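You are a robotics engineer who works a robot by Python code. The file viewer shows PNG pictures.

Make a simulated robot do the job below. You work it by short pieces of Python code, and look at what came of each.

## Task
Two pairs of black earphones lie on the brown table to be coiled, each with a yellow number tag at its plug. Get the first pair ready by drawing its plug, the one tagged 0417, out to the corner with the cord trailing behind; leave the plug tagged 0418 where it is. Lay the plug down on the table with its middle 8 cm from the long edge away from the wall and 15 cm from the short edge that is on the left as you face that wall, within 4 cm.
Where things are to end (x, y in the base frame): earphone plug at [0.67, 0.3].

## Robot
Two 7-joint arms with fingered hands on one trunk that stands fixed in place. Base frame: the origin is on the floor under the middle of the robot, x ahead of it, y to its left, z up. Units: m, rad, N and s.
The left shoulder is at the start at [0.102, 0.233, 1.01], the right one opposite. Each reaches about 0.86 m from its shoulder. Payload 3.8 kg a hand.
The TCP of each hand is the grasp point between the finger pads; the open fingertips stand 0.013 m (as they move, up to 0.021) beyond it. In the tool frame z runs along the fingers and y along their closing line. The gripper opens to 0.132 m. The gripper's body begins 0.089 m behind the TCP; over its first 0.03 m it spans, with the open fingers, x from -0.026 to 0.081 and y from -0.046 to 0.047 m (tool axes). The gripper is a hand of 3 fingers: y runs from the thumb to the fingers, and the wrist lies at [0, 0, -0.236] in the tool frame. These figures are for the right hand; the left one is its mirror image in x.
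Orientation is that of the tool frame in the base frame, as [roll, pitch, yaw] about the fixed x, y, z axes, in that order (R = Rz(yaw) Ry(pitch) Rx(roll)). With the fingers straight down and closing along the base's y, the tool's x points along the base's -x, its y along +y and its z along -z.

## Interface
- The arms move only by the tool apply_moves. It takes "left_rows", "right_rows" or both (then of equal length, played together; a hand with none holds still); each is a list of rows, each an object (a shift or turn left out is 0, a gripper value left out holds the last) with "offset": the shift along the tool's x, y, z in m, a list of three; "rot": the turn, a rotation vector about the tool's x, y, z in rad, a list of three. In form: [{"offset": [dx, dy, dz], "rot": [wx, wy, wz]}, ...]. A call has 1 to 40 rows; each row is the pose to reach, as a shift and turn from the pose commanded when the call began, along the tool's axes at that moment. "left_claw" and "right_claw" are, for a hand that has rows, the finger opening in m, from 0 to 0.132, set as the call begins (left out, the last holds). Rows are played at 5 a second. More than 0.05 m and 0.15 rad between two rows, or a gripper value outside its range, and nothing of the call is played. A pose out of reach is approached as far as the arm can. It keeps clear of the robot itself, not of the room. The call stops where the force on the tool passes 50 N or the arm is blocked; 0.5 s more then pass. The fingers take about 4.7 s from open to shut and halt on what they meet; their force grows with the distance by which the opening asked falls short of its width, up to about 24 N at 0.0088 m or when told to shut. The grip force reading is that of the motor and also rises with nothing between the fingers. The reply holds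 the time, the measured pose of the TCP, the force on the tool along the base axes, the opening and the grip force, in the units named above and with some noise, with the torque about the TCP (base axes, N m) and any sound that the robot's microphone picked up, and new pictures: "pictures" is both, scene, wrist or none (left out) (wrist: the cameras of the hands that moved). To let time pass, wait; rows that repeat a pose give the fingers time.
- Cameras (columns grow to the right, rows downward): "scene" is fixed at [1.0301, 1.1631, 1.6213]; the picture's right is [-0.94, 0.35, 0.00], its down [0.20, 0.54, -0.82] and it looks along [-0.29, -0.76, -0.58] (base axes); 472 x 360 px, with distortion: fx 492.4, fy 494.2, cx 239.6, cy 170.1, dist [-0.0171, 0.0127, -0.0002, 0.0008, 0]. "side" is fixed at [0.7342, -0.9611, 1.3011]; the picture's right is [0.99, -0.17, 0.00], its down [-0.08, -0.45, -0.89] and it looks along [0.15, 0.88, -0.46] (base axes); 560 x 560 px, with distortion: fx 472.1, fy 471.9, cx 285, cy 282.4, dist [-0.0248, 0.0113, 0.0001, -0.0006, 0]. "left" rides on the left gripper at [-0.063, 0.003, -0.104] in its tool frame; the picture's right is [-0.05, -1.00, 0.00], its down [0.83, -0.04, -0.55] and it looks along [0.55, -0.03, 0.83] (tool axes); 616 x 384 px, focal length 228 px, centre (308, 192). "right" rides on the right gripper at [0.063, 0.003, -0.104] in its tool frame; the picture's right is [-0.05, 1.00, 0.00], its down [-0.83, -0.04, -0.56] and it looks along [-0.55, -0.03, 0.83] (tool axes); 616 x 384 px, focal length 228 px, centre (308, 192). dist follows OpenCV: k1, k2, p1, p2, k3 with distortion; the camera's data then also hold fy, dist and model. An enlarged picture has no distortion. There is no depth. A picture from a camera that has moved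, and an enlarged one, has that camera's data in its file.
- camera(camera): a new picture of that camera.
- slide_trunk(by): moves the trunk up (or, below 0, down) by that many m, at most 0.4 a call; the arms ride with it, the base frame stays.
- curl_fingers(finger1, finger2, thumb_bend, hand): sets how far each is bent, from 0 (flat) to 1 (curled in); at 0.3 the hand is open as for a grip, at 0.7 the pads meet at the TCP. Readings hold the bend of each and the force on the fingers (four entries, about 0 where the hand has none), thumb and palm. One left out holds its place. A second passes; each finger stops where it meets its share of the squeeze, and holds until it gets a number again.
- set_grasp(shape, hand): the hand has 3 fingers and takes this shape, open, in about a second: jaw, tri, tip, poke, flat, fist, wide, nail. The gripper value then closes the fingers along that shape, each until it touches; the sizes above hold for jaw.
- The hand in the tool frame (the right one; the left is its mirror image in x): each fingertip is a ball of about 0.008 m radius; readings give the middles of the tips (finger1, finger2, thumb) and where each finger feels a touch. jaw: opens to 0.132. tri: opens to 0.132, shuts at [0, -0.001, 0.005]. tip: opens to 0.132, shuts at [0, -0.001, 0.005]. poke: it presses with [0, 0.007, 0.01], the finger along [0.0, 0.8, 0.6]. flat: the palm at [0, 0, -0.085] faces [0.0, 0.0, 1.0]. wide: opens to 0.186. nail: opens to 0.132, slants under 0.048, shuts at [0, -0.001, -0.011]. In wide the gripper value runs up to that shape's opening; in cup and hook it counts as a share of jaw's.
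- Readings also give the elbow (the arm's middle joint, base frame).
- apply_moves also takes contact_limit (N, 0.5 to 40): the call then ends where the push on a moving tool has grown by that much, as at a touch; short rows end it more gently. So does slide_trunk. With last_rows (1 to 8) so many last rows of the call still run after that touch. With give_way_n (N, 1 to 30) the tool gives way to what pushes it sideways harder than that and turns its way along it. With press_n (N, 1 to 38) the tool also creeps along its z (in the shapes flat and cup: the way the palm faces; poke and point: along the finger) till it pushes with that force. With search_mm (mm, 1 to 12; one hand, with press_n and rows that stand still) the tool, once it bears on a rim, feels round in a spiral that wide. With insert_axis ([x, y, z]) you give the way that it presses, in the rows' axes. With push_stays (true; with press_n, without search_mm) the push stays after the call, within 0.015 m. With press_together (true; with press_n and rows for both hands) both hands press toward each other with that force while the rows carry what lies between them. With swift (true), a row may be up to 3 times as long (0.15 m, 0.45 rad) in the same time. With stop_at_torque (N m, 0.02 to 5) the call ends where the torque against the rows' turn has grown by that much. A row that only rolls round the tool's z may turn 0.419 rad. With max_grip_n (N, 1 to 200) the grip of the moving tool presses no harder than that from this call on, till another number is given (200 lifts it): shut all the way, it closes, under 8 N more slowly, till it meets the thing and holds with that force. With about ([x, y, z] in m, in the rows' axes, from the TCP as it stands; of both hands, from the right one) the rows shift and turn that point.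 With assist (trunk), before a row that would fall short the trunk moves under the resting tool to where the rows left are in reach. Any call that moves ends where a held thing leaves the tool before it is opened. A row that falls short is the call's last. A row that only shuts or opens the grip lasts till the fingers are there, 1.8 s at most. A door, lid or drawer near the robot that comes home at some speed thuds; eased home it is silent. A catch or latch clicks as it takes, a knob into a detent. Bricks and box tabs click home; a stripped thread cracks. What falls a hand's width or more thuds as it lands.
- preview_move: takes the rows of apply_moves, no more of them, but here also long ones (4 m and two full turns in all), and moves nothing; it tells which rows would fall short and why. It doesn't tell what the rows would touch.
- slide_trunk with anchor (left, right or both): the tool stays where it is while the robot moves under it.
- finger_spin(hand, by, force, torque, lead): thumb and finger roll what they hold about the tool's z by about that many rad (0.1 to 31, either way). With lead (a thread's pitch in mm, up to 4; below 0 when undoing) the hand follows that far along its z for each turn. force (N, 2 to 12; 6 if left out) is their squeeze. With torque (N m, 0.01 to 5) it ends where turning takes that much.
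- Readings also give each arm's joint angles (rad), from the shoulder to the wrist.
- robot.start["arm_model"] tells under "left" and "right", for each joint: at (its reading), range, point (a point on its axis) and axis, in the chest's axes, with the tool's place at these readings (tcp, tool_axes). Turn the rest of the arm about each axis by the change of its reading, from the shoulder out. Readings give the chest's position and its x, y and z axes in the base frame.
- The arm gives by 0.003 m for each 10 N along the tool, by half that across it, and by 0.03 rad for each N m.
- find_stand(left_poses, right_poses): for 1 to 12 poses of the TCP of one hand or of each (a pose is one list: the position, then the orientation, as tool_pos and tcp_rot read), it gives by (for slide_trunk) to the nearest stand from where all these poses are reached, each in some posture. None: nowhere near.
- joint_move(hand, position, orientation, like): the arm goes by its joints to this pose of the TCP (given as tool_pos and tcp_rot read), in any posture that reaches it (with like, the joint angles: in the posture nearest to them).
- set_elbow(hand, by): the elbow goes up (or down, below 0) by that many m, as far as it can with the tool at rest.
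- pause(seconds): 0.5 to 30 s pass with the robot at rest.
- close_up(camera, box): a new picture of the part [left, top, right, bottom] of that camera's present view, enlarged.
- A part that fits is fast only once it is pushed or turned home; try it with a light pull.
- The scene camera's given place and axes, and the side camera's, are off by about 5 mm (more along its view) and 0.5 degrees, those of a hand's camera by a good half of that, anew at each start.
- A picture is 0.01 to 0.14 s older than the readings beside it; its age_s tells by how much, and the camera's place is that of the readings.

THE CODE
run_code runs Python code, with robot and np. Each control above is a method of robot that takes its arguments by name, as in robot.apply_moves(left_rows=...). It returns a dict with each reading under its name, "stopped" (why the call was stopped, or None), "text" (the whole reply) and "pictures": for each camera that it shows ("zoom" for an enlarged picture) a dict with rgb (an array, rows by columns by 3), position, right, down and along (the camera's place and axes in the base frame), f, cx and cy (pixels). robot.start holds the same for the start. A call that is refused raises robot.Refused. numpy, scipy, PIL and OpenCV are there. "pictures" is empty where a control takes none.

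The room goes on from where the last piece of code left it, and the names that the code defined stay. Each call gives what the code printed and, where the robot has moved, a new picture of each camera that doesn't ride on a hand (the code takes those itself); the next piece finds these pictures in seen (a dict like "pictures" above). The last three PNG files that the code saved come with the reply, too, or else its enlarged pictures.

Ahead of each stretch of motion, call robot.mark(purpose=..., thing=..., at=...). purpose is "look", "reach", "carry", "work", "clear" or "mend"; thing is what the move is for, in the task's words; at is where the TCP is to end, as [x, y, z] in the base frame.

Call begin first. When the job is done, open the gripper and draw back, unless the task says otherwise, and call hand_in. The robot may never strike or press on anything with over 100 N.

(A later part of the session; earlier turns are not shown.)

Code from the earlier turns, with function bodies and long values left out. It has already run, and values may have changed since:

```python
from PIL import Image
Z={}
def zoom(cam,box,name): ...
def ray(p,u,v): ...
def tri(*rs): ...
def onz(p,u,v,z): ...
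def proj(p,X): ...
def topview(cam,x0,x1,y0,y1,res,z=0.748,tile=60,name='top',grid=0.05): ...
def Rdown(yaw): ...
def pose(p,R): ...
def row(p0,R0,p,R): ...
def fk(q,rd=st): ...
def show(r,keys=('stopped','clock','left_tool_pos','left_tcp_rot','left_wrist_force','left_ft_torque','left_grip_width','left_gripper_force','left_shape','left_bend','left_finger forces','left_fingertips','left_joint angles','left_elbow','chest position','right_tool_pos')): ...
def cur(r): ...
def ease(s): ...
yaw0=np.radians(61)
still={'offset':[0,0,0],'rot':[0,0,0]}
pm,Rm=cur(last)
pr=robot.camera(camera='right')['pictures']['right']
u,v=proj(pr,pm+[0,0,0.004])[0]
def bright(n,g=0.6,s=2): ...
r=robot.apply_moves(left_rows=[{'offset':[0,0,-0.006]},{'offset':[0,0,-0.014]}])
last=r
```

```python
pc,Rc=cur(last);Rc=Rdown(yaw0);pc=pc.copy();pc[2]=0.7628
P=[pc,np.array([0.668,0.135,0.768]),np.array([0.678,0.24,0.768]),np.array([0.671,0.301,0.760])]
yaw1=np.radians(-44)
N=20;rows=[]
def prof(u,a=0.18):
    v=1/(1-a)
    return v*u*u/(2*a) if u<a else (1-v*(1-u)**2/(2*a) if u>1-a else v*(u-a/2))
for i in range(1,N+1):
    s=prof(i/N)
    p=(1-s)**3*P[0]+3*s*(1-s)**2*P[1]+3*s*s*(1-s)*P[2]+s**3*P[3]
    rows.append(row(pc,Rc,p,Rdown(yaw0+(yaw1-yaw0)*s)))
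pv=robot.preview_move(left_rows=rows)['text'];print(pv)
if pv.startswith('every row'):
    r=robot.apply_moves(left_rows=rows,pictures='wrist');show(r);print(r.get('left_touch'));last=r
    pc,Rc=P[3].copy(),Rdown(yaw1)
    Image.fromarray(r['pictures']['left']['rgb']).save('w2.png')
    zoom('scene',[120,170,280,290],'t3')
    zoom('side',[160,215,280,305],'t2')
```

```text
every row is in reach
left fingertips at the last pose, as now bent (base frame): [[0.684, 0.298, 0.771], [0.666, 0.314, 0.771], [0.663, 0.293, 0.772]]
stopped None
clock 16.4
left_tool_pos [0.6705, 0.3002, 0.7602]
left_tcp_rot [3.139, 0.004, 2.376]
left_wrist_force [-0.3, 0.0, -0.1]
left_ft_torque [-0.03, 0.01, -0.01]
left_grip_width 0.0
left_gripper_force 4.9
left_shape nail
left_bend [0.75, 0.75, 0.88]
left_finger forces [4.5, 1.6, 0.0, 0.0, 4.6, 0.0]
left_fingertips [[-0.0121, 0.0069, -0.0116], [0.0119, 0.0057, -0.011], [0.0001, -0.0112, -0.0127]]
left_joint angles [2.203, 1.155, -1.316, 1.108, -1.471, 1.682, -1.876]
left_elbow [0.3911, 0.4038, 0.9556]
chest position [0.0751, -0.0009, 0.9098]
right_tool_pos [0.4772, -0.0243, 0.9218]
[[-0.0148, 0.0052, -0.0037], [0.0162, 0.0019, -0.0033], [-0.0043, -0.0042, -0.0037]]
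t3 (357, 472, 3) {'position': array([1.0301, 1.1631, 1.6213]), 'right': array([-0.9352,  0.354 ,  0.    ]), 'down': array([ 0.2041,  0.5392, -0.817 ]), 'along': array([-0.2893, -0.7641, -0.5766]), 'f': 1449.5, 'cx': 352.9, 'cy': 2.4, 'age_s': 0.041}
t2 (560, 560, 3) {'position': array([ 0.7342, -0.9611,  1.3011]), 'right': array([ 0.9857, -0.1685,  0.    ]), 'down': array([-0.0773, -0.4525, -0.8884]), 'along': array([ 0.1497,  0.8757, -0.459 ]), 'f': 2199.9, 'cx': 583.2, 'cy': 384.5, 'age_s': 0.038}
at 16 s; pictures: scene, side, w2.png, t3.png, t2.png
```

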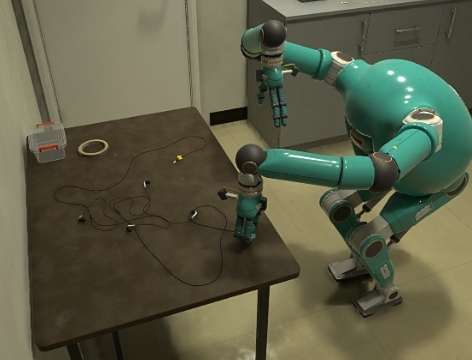

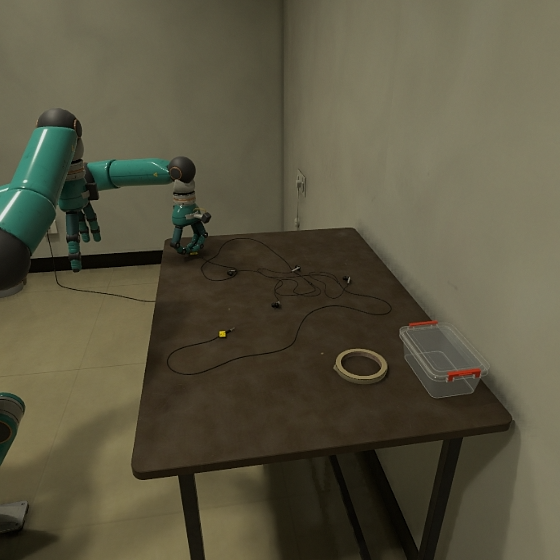

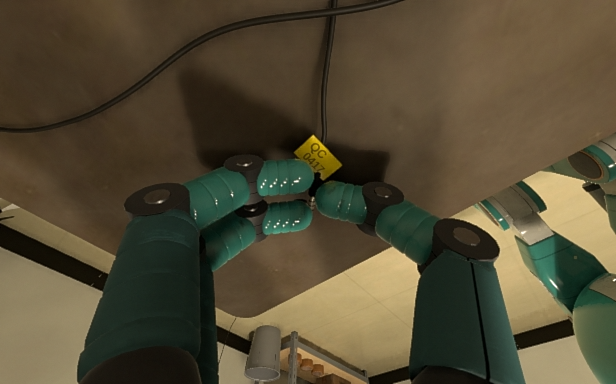

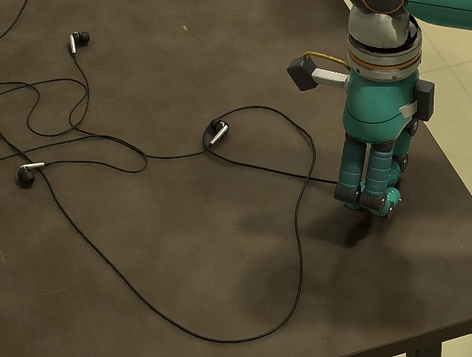

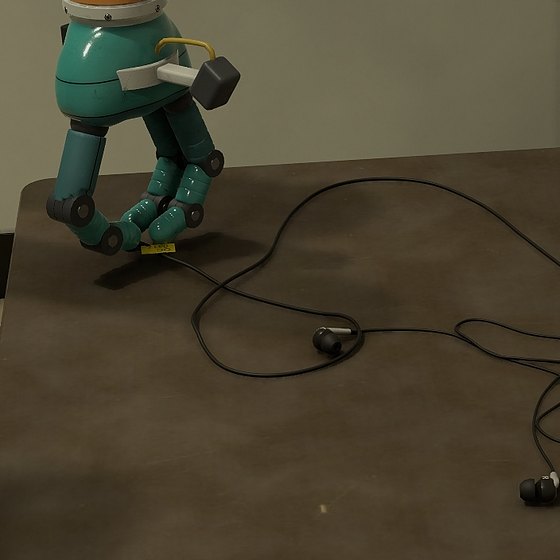

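```python
r=robot.apply_moves(left_rows=[{'offset':[0,0,0.005]},{'offset':[0,0,0.0085]},{'offset':[0,0,0.0107]}],contact_limit=2.5);show(r);print(r.get('left_touch'));last=r
zoom('left',[230,130,390,230],'t1')
zoom('side',[168,232,208,268],'t2')
```

```text
stopped stopped in row 3 (left hand): the force on the tool changed by as much as was asked; the commanded pose now lies on the row's line, as far along as the tool got
clock 17.7
left_tool_pos [0.6707, 0.2995, 0.7506]
left_tcp_rot [3.139, 0.004, 2.378]
left_wrist_force [-0.3, 0.5, 0.7]
left_ft_torque [0.04, -0.01, -0.02]
left_grip_width 0.0
left_gripper_force 5.2
left_shape nail
left_bend [0.75, 0.75, 0.88]
left_finger forces [4.9, 1.6, 0.1, 0.1, 4.9, 0.0]
left_fingertips [[-0.0121, 0.0069, -0.0116], [0.0119, 0.0057, -0.011], [0.0001, -0.0112, -0.0127]]
left_joint angles [2.187, 1.155, -1.316, 1.115, -1.475, 1.667, -1.871]
left_elbow [0.3903, 0.4094, 0.9549]
chest position [0.075, -0.0009, 0.9098]
right_tool_pos [0.4771, -0.0243, 0.9218]
[[-0.0152, 0.0041, -0.0048], [0.015, 0.001, -0.0032], [-0.0045, -0.0052, -0.0027]]
t1 (384, 616, 3) {'position': array([0.7179, 0.2618, 0.8566]), 'right': array([-0.653 , -0.7573, -0.0024]), 'down': array([-0.6324,  0.5435,  0.552 ]), 'along': array([-0.4168,  0.3619, -0.8339]), 'f': 874.2, 'cx': 300.3, 'cy': 238.1, 'age_s': 0.039}
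t2 (560, 560, 3) {'position': array([ 0.7342, -0.9611,  1.3011]), 'right': array([ 0.9857, -0.1685,  0.    ]), 'down': array([-0.0773, -0.4525, -0.8884]), 'along': array([ 0.1497,  0.8757, -0.459 ]), 'f': 6586.3, 'cx': 1634.1, 'cy': 732.8, 'age_s': 0.045}
at 18 s; pictures: scene, side, t1.png, t2.png
```

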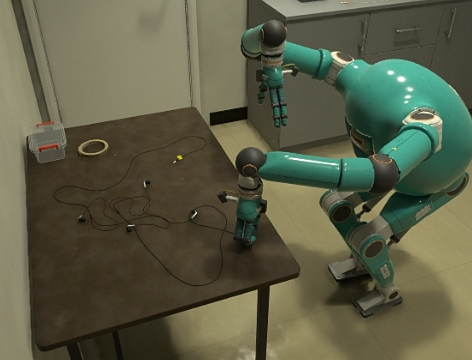

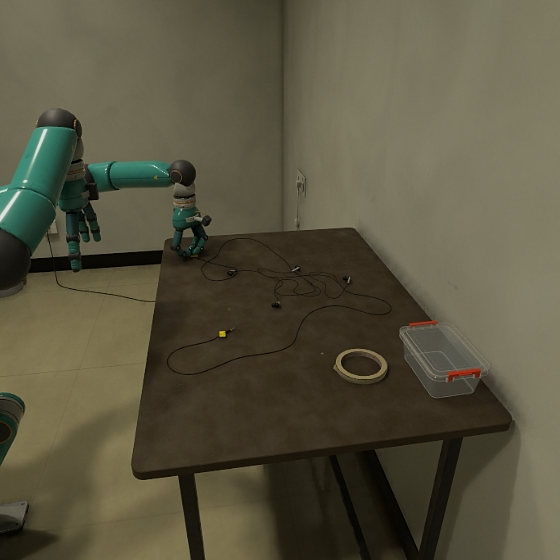

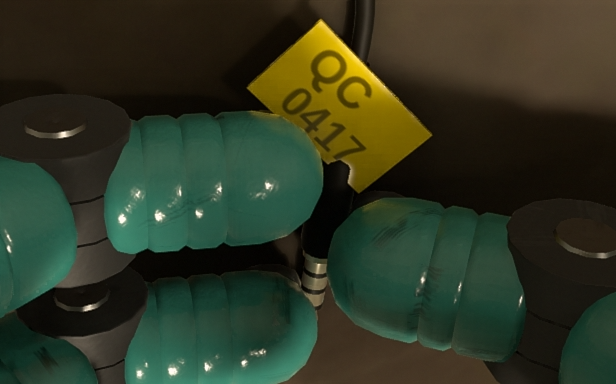

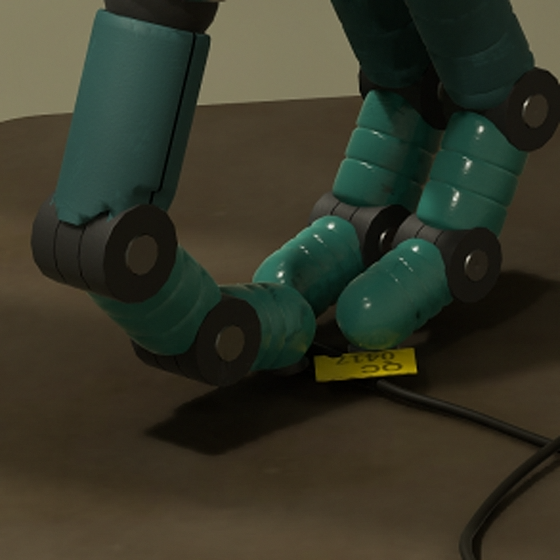

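```python
end=np.array([0.58,0.32,0.89])
robot.mark(purpose='clear',thing='earphone plug tagged 0417',at=list(map(float,end)))
r=robot.apply_moves(left_rows=[still],left_claw=0.024);show(r,('stopped','clock','left_tool_pos','left_grip_width','left_finger forces','left_wrist_force'));last=r
zoom('left',[230,130,390,230],'t1')
if r['left_grip_width']>0.018 and max(r['left_finger forces'])<1.5:
    pc,_=cur(r);Rc=Rdown(yaw1);c1=pc+[0,0,0.11];N=10;rows=[]
    for i in range(1,N+1):
        s=ease(i/N);rows.append(row(pc,Rc,(1-s)**2*pc+2*s*(1-s)*c1+s*s*end,Rc))
    pv=robot.preview_move(left_rows=rows)['text'];print(pv)
    if pv.startswith('every row'):
        r=robot.apply_moves(left_rows=rows,left_claw=0.046);show(r);last=r
```

```text
stopped None
clock 19.0
left_tool_pos [0.6708, 0.2993, 0.7505]
left_grip_width 0.0219
left_finger forces [0.1, 0.0, 0.0, 0.0, 0.0, 0.0]
left_wrist_force [0.0, 0.2, 0.5]
t1 (384, 616, 3) {'position': array([0.7179, 0.2616, 0.8565]), 'right': array([-0.6531, -0.7572, -0.0023]), 'down': array([-0.6322,  0.5436,  0.5521]), 'along': array([-0.4169,  0.362 , -0.8338]), 'f': 874.2, 'cx': 300.3, 'cy': 238.1, 'age_s': 0.027}
every row is in reach
left fingertips at the last pose, as now bent (base frame): [[0.602, 0.328, 0.902], [0.585, 0.345, 0.902], [0.565, 0.307, 0.903]]
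stopped None
clock 21.5
left_tool_pos [0.5796, 0.322, 0.8901]
left_tcp_rot [3.138, 0.003, 2.37]
left_wrist_force [-0.6, 0.3, 0.4]
left_ft_torque [0.0, -0.01, 0.02]
left_grip_width 0.047
left_gripper_force 0.1
left_shape nail
left_bend [0.6, 0.6, 0.42]
left_finger forces [0.0, 0.1, 0.1, 0.1, 0.0, 0.1]
left_fingertips [[-0.0126, 0.0299, -0.0107], [0.0118, 0.0305, -0.0111], [-0.0005, -0.0323, -0.0123]]
left_joint angles [2.445, 1.403, -1.309, 1.408, -1.319, 1.918, -1.742]
left_elbow [0.3342, 0.4555, 1.0148]
chest position [0.0749, -0.0012, 0.9084]
right_tool_pos [0.4772, -0.0243, 0.9218]
at 21 s; pictures: scene, side, t1.png
```

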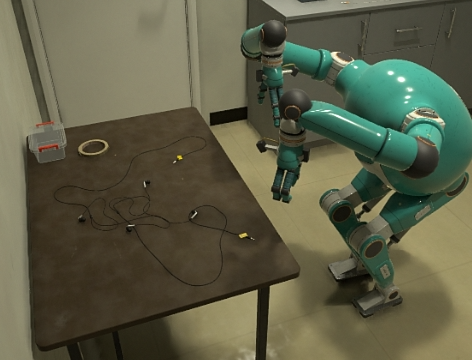

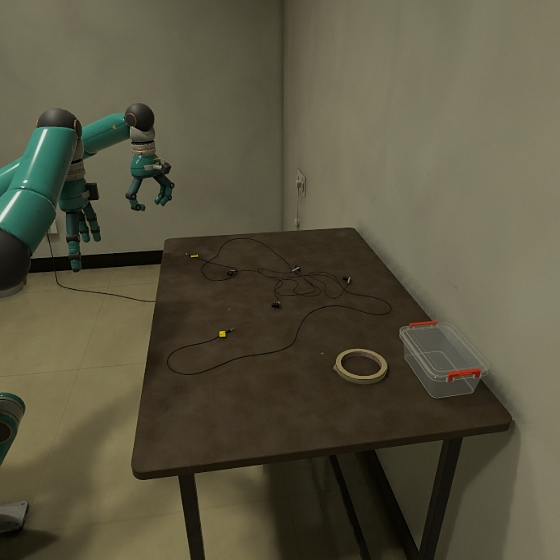

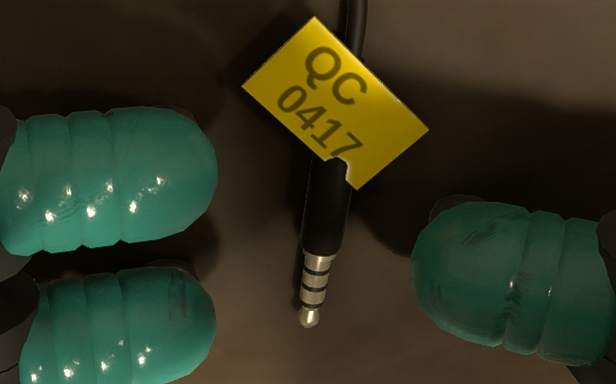

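```python
I=topview('scene',0.55,1.2,-0.35,0.5,0.0007,name='top_end')
Image.blend(Image.open('top.png').convert('RGB'),I.convert('RGB'),0.5).save('blend.png')
```

```text
at 21 s; pictures: top_end.png, blend.png
```

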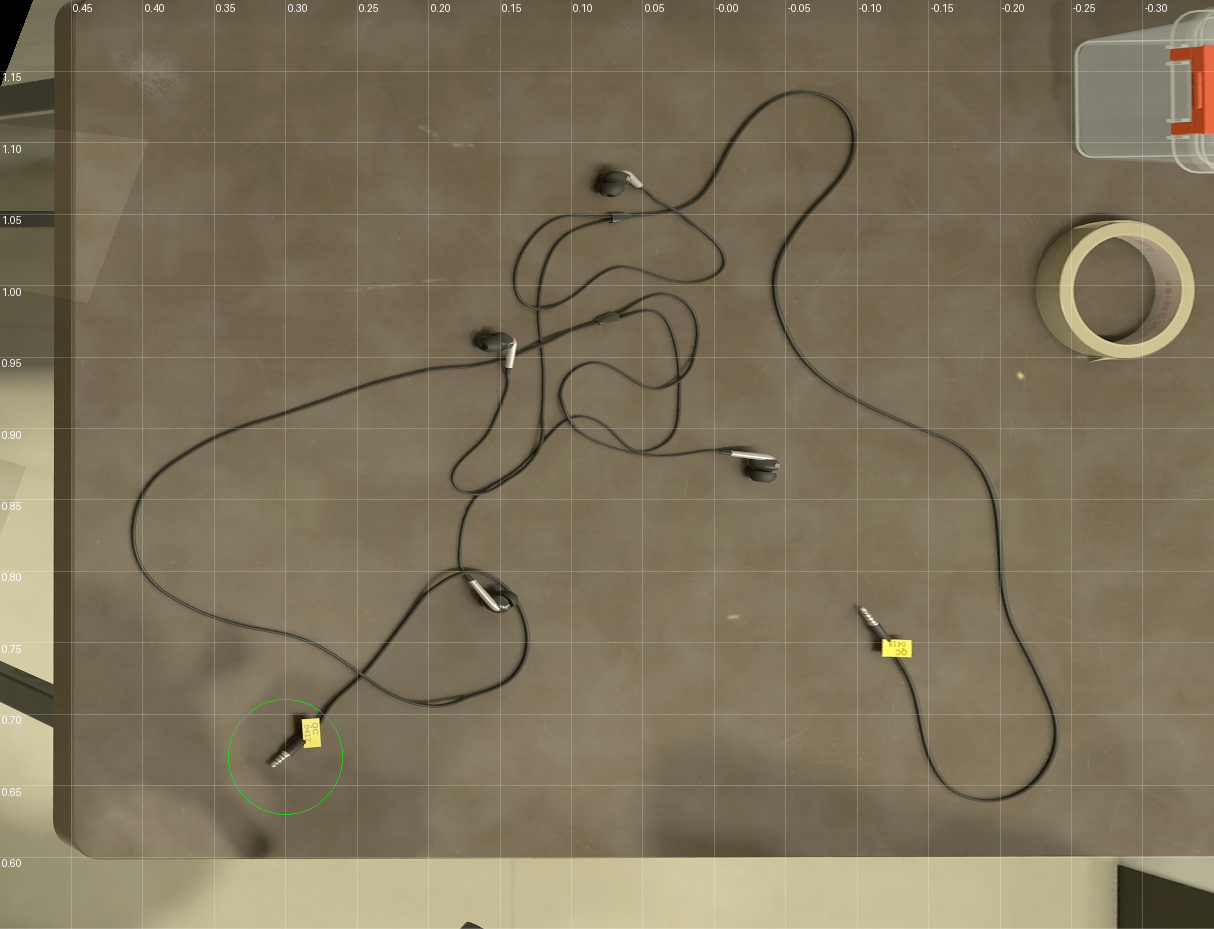

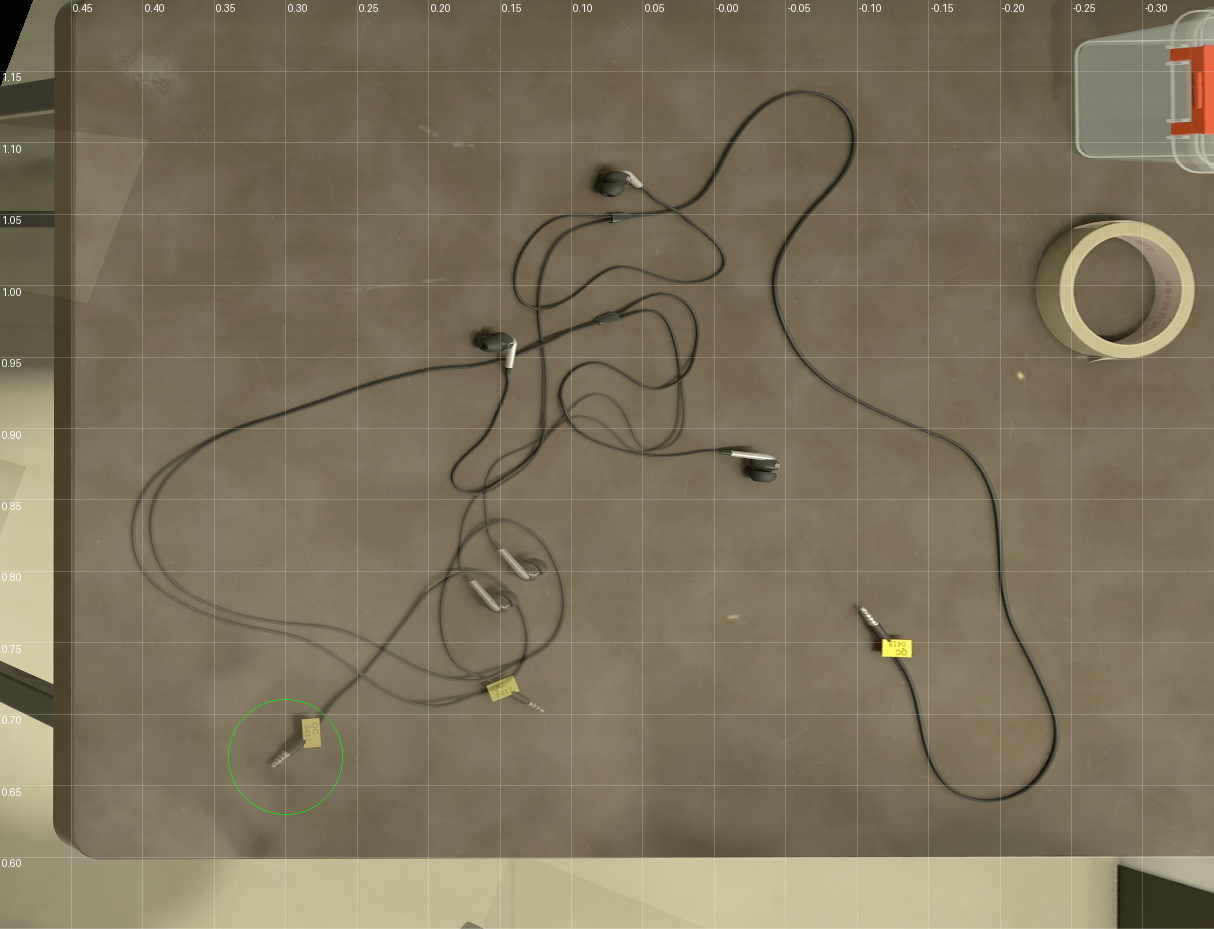

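Request:
hand_in()

```text
Handed in.
```

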